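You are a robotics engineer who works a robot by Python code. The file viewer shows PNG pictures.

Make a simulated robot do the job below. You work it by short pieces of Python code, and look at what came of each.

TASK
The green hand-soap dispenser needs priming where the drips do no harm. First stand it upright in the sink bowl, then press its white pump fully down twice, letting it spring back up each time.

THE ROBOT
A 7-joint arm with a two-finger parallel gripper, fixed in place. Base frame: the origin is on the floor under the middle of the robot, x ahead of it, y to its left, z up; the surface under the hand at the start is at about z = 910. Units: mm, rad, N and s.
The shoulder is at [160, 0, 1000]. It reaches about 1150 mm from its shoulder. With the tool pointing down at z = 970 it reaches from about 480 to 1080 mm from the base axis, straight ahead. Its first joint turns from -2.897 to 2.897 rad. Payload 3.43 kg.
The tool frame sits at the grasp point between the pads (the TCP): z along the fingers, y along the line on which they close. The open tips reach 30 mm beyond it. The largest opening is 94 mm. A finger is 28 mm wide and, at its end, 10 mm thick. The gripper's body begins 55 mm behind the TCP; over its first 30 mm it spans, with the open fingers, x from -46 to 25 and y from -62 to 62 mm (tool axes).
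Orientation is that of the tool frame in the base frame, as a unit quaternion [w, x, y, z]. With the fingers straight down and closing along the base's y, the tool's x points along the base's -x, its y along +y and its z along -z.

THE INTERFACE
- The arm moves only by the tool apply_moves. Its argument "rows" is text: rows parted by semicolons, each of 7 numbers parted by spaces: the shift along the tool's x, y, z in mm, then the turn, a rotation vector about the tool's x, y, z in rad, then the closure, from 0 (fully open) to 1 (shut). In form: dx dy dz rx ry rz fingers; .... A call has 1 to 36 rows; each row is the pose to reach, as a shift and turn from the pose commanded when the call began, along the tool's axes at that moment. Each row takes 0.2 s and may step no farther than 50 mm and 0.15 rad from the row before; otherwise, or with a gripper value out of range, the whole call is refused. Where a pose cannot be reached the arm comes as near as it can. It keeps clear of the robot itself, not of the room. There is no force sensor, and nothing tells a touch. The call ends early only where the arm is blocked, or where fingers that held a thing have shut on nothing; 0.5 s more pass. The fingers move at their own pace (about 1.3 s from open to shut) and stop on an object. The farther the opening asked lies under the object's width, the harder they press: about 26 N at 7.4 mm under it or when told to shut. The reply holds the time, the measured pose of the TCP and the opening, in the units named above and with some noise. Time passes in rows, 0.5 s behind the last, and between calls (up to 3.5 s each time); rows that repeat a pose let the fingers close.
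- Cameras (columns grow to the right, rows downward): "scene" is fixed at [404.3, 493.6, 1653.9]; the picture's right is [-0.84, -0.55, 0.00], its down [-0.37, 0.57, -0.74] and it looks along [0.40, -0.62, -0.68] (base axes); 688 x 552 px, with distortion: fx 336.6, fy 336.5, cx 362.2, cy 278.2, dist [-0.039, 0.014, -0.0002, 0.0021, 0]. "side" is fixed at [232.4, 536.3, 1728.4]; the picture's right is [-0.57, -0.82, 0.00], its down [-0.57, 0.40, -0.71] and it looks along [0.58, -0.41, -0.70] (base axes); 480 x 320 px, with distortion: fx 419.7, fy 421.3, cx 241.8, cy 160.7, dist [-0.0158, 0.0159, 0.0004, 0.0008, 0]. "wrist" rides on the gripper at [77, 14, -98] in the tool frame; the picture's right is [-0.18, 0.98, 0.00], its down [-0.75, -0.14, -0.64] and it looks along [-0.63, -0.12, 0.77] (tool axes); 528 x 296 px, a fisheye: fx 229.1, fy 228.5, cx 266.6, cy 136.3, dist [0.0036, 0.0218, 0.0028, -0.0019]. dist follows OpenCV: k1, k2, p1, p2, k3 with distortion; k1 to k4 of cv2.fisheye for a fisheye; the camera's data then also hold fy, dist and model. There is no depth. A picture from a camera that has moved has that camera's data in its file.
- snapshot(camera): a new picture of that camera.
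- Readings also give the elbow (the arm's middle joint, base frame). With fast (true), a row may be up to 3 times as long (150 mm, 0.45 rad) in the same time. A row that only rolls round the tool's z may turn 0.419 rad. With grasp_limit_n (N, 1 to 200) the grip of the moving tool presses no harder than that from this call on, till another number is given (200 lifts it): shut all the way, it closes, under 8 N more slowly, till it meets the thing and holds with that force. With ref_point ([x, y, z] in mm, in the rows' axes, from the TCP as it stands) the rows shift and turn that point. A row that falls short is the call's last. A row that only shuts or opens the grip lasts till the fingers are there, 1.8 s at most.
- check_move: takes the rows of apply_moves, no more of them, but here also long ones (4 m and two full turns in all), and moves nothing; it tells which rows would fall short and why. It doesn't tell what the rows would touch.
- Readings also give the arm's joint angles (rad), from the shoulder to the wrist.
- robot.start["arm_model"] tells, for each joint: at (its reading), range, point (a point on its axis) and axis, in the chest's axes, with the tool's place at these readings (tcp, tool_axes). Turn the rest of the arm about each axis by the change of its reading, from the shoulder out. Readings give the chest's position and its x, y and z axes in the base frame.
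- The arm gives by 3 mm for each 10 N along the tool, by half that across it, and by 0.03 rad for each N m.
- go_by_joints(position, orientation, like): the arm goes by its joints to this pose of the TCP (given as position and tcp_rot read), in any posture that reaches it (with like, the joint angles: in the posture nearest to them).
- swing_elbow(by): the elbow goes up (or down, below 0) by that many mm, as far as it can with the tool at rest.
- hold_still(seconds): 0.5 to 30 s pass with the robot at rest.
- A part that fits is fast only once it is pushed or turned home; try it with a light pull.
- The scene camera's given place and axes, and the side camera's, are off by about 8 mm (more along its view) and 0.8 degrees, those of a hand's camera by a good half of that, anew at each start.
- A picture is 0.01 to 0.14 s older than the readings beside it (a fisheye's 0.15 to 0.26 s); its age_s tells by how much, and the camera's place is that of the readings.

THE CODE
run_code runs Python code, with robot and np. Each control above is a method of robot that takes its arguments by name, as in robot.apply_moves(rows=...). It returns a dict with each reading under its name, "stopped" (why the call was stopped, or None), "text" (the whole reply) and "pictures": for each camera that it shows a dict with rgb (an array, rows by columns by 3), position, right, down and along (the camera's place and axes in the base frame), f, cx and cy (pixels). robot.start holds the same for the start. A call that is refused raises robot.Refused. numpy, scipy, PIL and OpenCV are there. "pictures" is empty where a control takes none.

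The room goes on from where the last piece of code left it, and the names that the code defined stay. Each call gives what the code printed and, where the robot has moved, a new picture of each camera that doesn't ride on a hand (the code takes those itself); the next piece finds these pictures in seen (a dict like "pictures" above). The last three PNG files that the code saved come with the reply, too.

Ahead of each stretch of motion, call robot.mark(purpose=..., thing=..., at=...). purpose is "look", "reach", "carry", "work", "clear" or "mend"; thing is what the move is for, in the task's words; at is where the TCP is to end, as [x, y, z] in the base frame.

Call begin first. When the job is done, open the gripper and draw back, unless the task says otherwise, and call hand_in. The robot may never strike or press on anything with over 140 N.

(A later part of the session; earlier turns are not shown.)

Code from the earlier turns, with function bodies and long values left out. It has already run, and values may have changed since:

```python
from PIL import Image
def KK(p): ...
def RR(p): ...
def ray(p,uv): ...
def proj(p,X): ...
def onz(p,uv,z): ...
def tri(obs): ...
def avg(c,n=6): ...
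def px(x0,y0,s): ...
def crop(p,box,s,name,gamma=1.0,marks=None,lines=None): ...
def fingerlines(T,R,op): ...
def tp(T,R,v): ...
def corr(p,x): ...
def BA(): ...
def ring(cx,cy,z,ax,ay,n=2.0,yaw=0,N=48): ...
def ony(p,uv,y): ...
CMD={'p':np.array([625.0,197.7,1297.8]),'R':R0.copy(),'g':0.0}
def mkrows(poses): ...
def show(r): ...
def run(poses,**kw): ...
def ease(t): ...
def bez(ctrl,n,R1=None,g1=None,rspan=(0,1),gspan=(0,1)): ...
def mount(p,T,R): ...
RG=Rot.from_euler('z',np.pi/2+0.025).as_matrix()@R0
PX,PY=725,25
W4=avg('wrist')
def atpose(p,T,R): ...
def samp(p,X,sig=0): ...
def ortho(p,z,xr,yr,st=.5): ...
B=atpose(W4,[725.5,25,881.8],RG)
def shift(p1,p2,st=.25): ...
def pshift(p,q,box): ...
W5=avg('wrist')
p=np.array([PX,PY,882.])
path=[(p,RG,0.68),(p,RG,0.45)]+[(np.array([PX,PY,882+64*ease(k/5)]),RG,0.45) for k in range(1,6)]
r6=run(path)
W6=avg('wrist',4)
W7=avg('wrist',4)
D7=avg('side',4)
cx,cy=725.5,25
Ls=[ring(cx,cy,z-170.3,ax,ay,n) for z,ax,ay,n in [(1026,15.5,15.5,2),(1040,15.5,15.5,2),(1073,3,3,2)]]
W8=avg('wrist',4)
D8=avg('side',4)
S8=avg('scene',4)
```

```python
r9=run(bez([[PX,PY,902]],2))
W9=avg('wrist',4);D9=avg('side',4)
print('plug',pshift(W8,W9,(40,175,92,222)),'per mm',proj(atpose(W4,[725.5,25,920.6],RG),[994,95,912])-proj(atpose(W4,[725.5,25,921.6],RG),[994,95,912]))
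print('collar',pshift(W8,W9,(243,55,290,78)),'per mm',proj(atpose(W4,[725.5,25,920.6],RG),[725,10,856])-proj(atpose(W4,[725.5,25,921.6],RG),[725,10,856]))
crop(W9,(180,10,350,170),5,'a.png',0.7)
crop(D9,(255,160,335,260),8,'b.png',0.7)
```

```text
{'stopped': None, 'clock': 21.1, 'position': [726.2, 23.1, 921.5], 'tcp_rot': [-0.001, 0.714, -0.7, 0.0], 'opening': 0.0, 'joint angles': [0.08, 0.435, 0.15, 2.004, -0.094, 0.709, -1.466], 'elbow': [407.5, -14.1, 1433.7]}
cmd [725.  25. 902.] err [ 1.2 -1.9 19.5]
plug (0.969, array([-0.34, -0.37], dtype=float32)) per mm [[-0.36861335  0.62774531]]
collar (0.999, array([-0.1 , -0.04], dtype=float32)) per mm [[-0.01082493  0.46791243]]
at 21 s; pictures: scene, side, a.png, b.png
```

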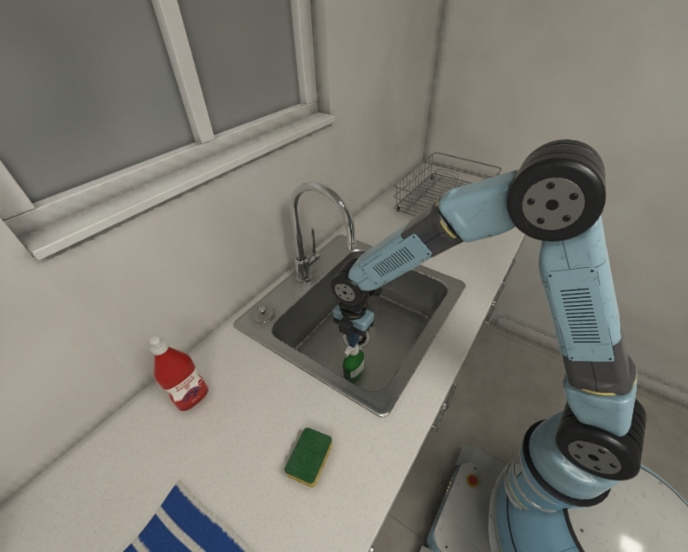

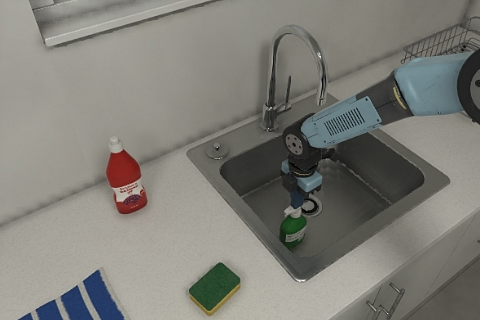

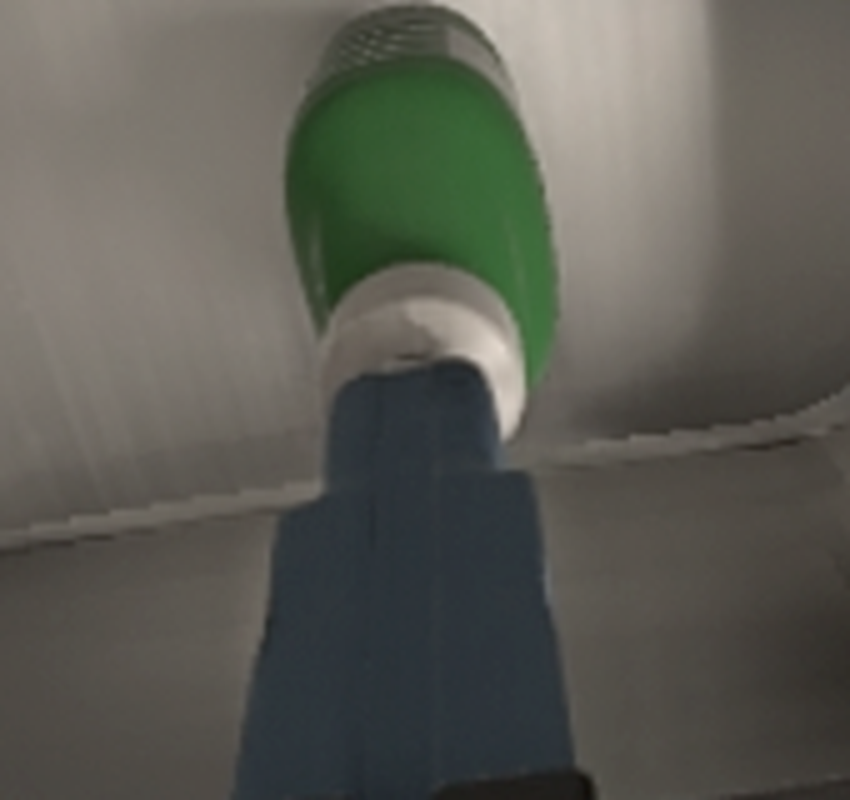

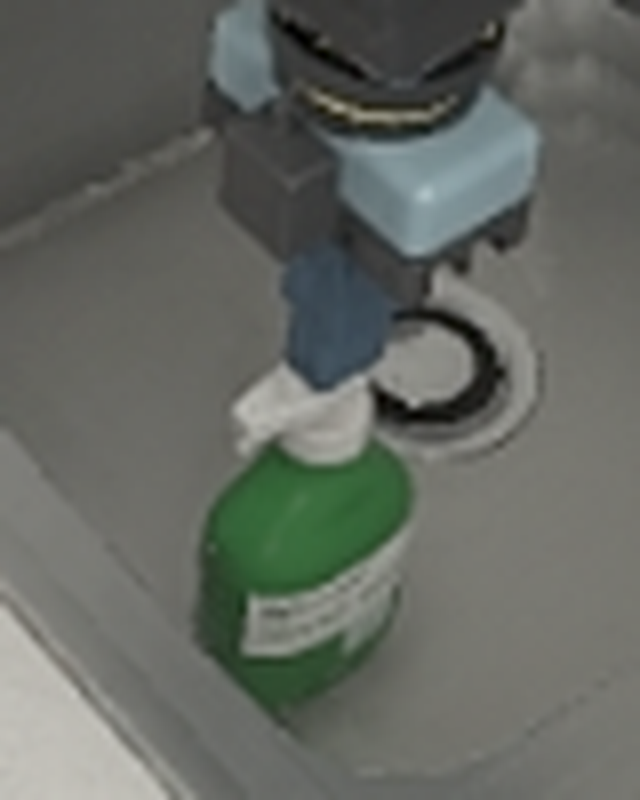

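```python
robot.mark(purpose='work',thing='white pump',at=[PX,PY,944])
r10=run(bez([[PX,PY,944]],6))
W10=avg('wrist',4);D10=avg('side',4)
print('spout vs before',pshift(D7,D10,(281,203,291,216)),'body',pshift(D7,D10,(278,218,310,250)))
crop(W10,(180,10,350,170),5,'a.png',0.7)
crop(D10,(255,160,335,260),8,'b.png',0.7)
```

```text
{'stopped': None, 'clock': 22.6, 'position': [726.2, 23.9, 944.2], 'tcp_rot': [0.001, 0.715, -0.699, -0.001], 'opening': 0.0, 'joint angles': [0.086, 0.401, 0.157, 1.99, -0.087, 0.761, -1.47], 'elbow': [390.8, -13.4, 1441.0]}
cmd [725.  25. 944.] err [ 1.2 -1.1  0.2]
spout vs before (0.948, array([-0.45,  0.36], dtype=float32)) body (0.999, array([-0.04, -0.02], dtype=float32))
at 23 s; pictures: scene, side, a.png, b.png
```

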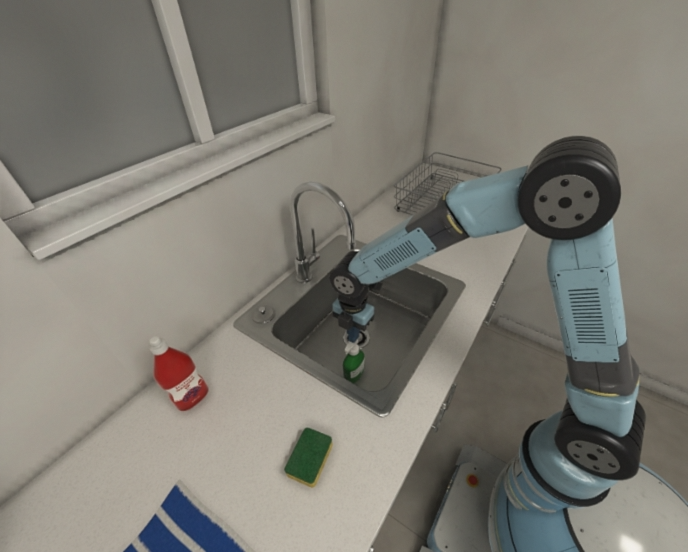

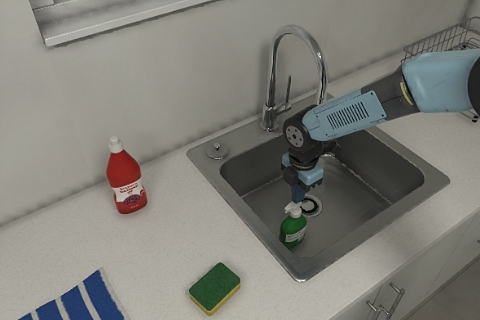

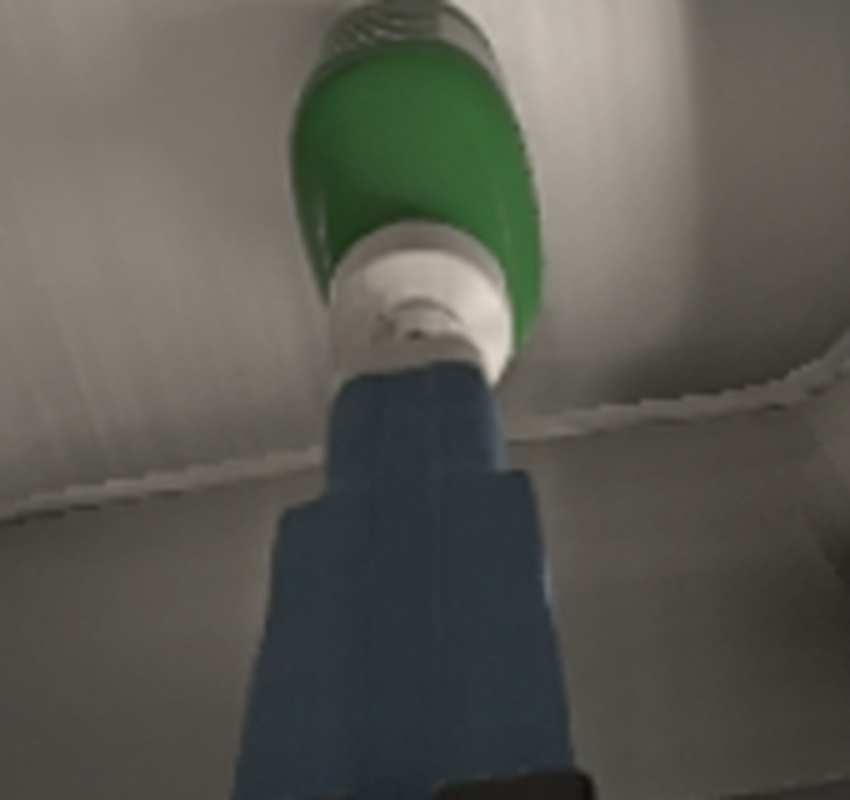

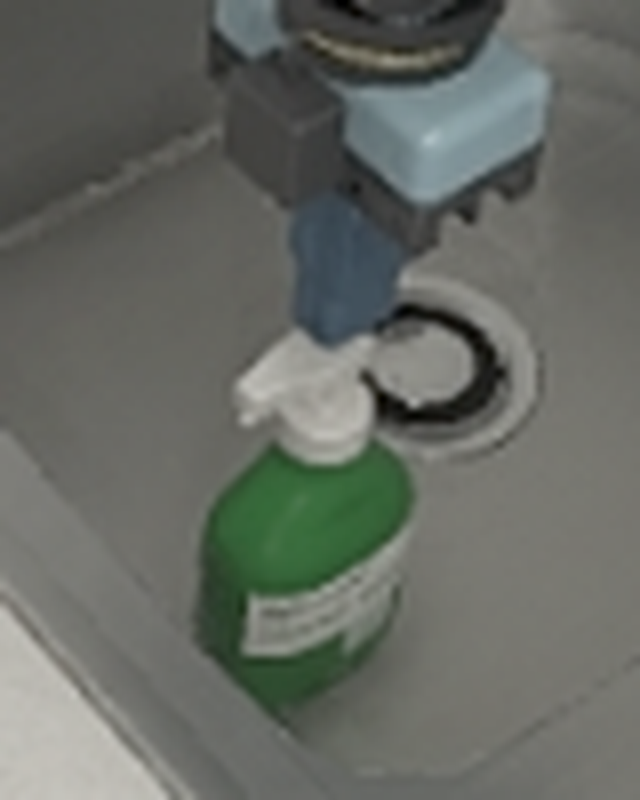

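```python
def strip(ps,box,s,name):
    ims=[np.array(Image.fromarray(p['rgb']).crop(box).resize(((box[2]-box[0])*s,(box[3]-box[1])*s),Image.NEAREST)) for p in ps]
    Image.fromarray(np.hstack(ims)).save(name)
strip([D7,D9,D10],(281,198,305,222),16,'a.png')
for p in (D7,D9,D10): print(p['rgb'][203:218,285:288].mean((1,2)).round())
```

```text
[ 62.  64.  85. 122. 150. 155. 144. 116. 117. 118.  76.  68.  71.  69.  59.]
[ 66.  66.  66.  65.  69.  97. 134. 149. 150. 149. 123. 119. 106.  83.  56.]
[ 63.  64.  85. 122. 149. 154. 145. 118. 119. 119.  75.  68.  71.  68.  59.]
at 23 s; pictures: a.png
```

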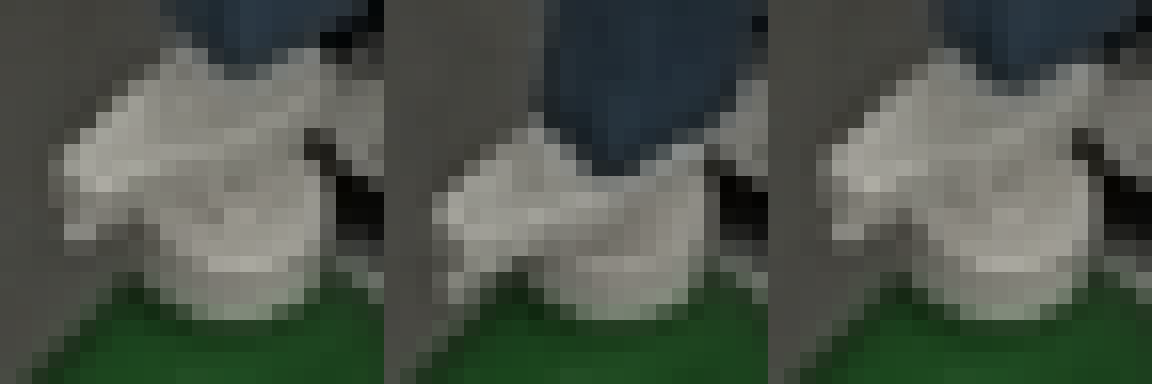

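```python
robot.mark(purpose='work',thing='white pump',at=[PX,PY+0.5,906])
r11=run(bez([[PX,PY+0.5,935],[PX,PY+0.5,906]],8))
W11=avg('wrist',3);D11=avg('side',4)
for p in (D9,D11): print(p['rgb'][203:218,285:288].mean((1,2)).round())
strip([D9,D10,D11],(281,198,305,222),16,'a.png')
crop(W11,(180,10,350,170),5,'b.png',0.7)
```

```text
{'stopped': None, 'clock': 24.5, 'position': [726.6, 24.6, 921.2], 'tcp_rot': [-0.001, 0.715, -0.699, -0.001], 'opening': 0.0, 'joint angles': [0.082, 0.435, 0.154, 2.0, -0.099, 0.712, -1.461], 'elbow': [405.5, -16.1, 1433.6]}
cmd [725.   25.5 906. ] err [ 1.6 -0.9 15.2]
[ 66.  66.  66.  65.  69.  97. 134. 149. 150. 149. 123. 119. 106.  83.  56.]
[ 66.  66.  66.  65.  73. 104. 139. 148. 148. 151. 128. 125. 100.  79.  55.]
at 25 s; pictures: scene, side, a.png, b.png
```

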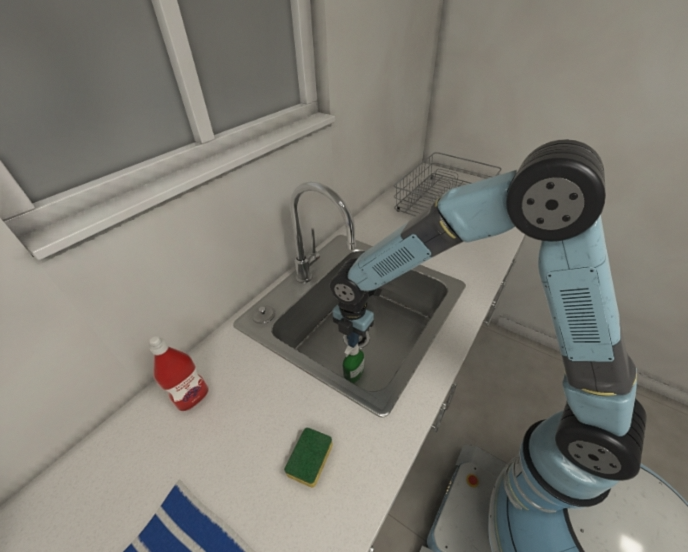

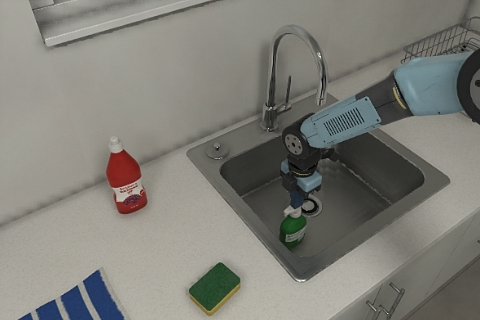

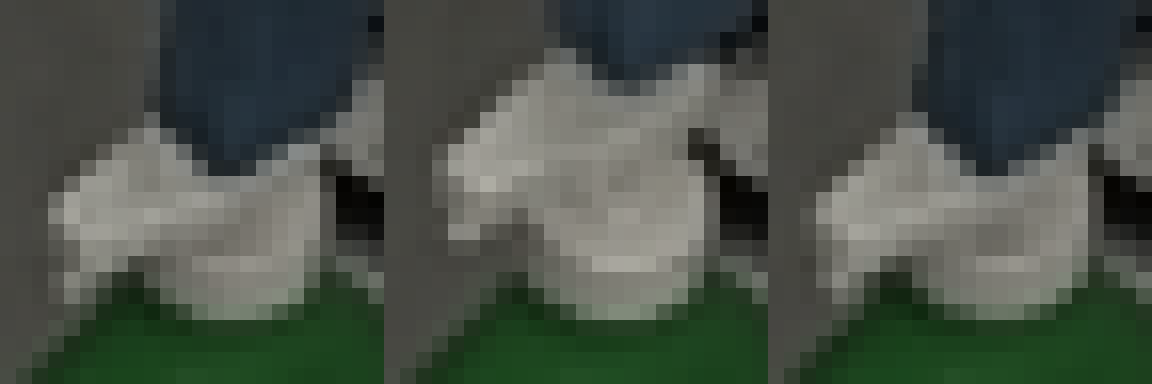

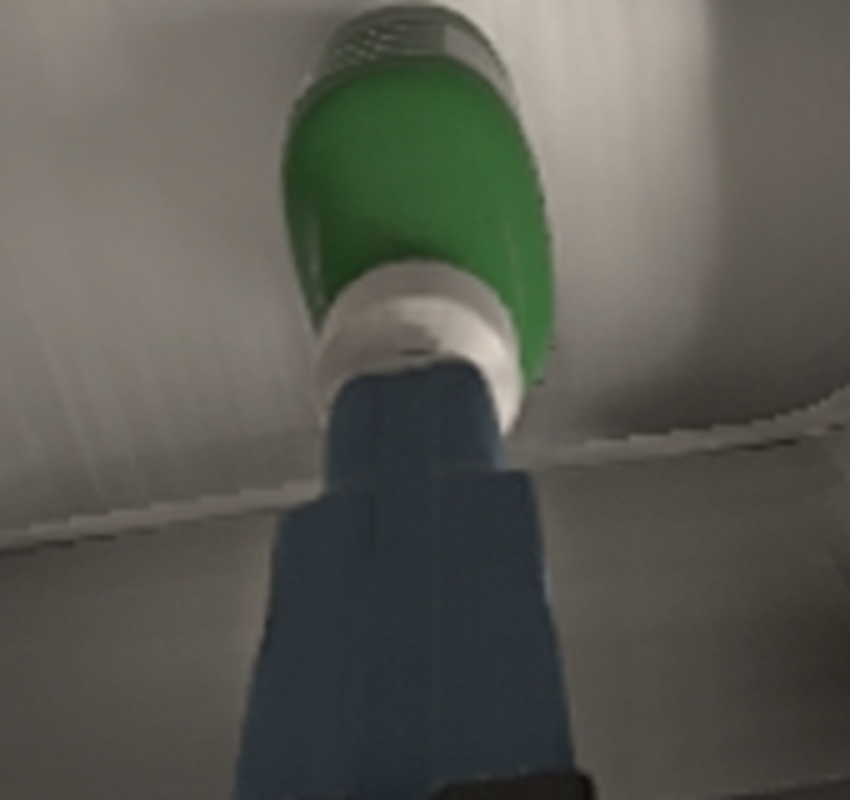

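```python
E=[680,70,1130]
robot.mark(purpose='clear',thing='white pump',at=E)
path=bez([[PX,PY+.5,980],[PX,PY+.5,1030],[PX,PY+.5,1080],E],13,g1=0.0,gspan=(0.4,0.95))
r12=run(path)
W12=avg('wrist',3);D12=avg('side',4);S12=avg('scene',3)
for p in (D7,D12): print(p['rgb'][203:218,285:288].mean((1,2)).round())
strip([D7,D11,D12],(272,195,315,255),9,'a.png')
crop(W12,(0,0,528,296),2,'b.png',0.8)
```

```text
{'stopped': None, 'clock': 27.8, 'position': [680.6, 70.3, 1130.8], 'tcp_rot': [-0.001, 0.717, -0.697, 0.002], 'opening': 93.9, 'joint angles': [0.065, 0.133, 0.22, 1.883, -0.035, 1.126, -1.431], 'elbow': [269.5, 5.6, 1486.7]}
cmd [ 680.   70. 1130.] err [0.6 0.3 0.8]
[ 62.  64.  85. 122. 150. 155. 144. 116. 117. 118.  76.  68.  71.  69.  59.]
[ 65.  68.  90. 129. 160. 161. 148. 118. 120. 119.  76.  69.  72.  68.  59.]
at 28 s; pictures: scene, side, a.png, b.png
```

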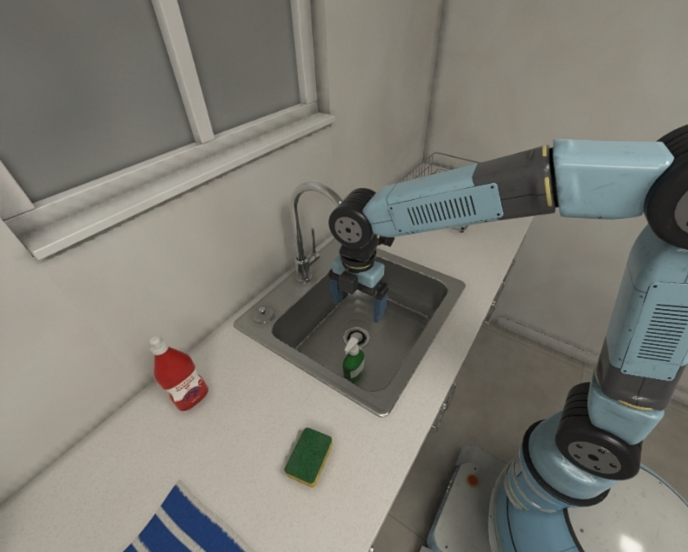

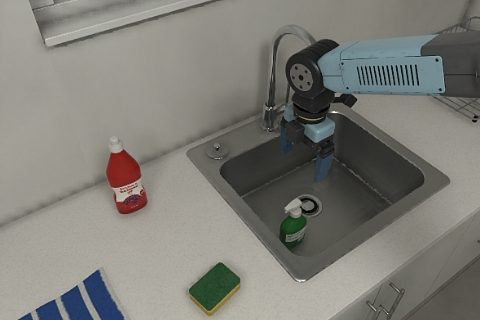

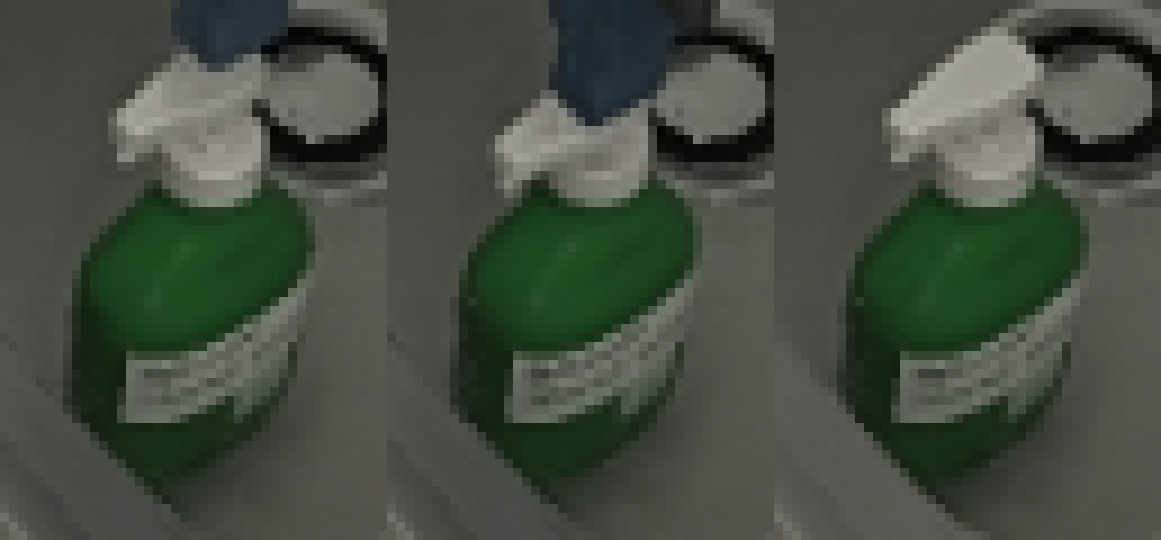

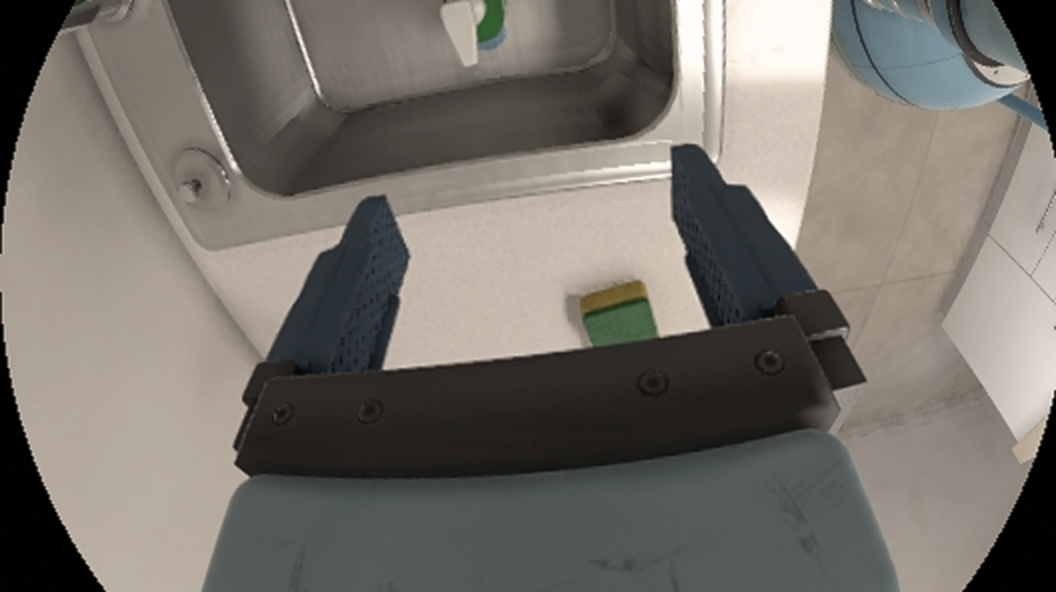

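Request:
hand_in()

```text
Handed in.
```

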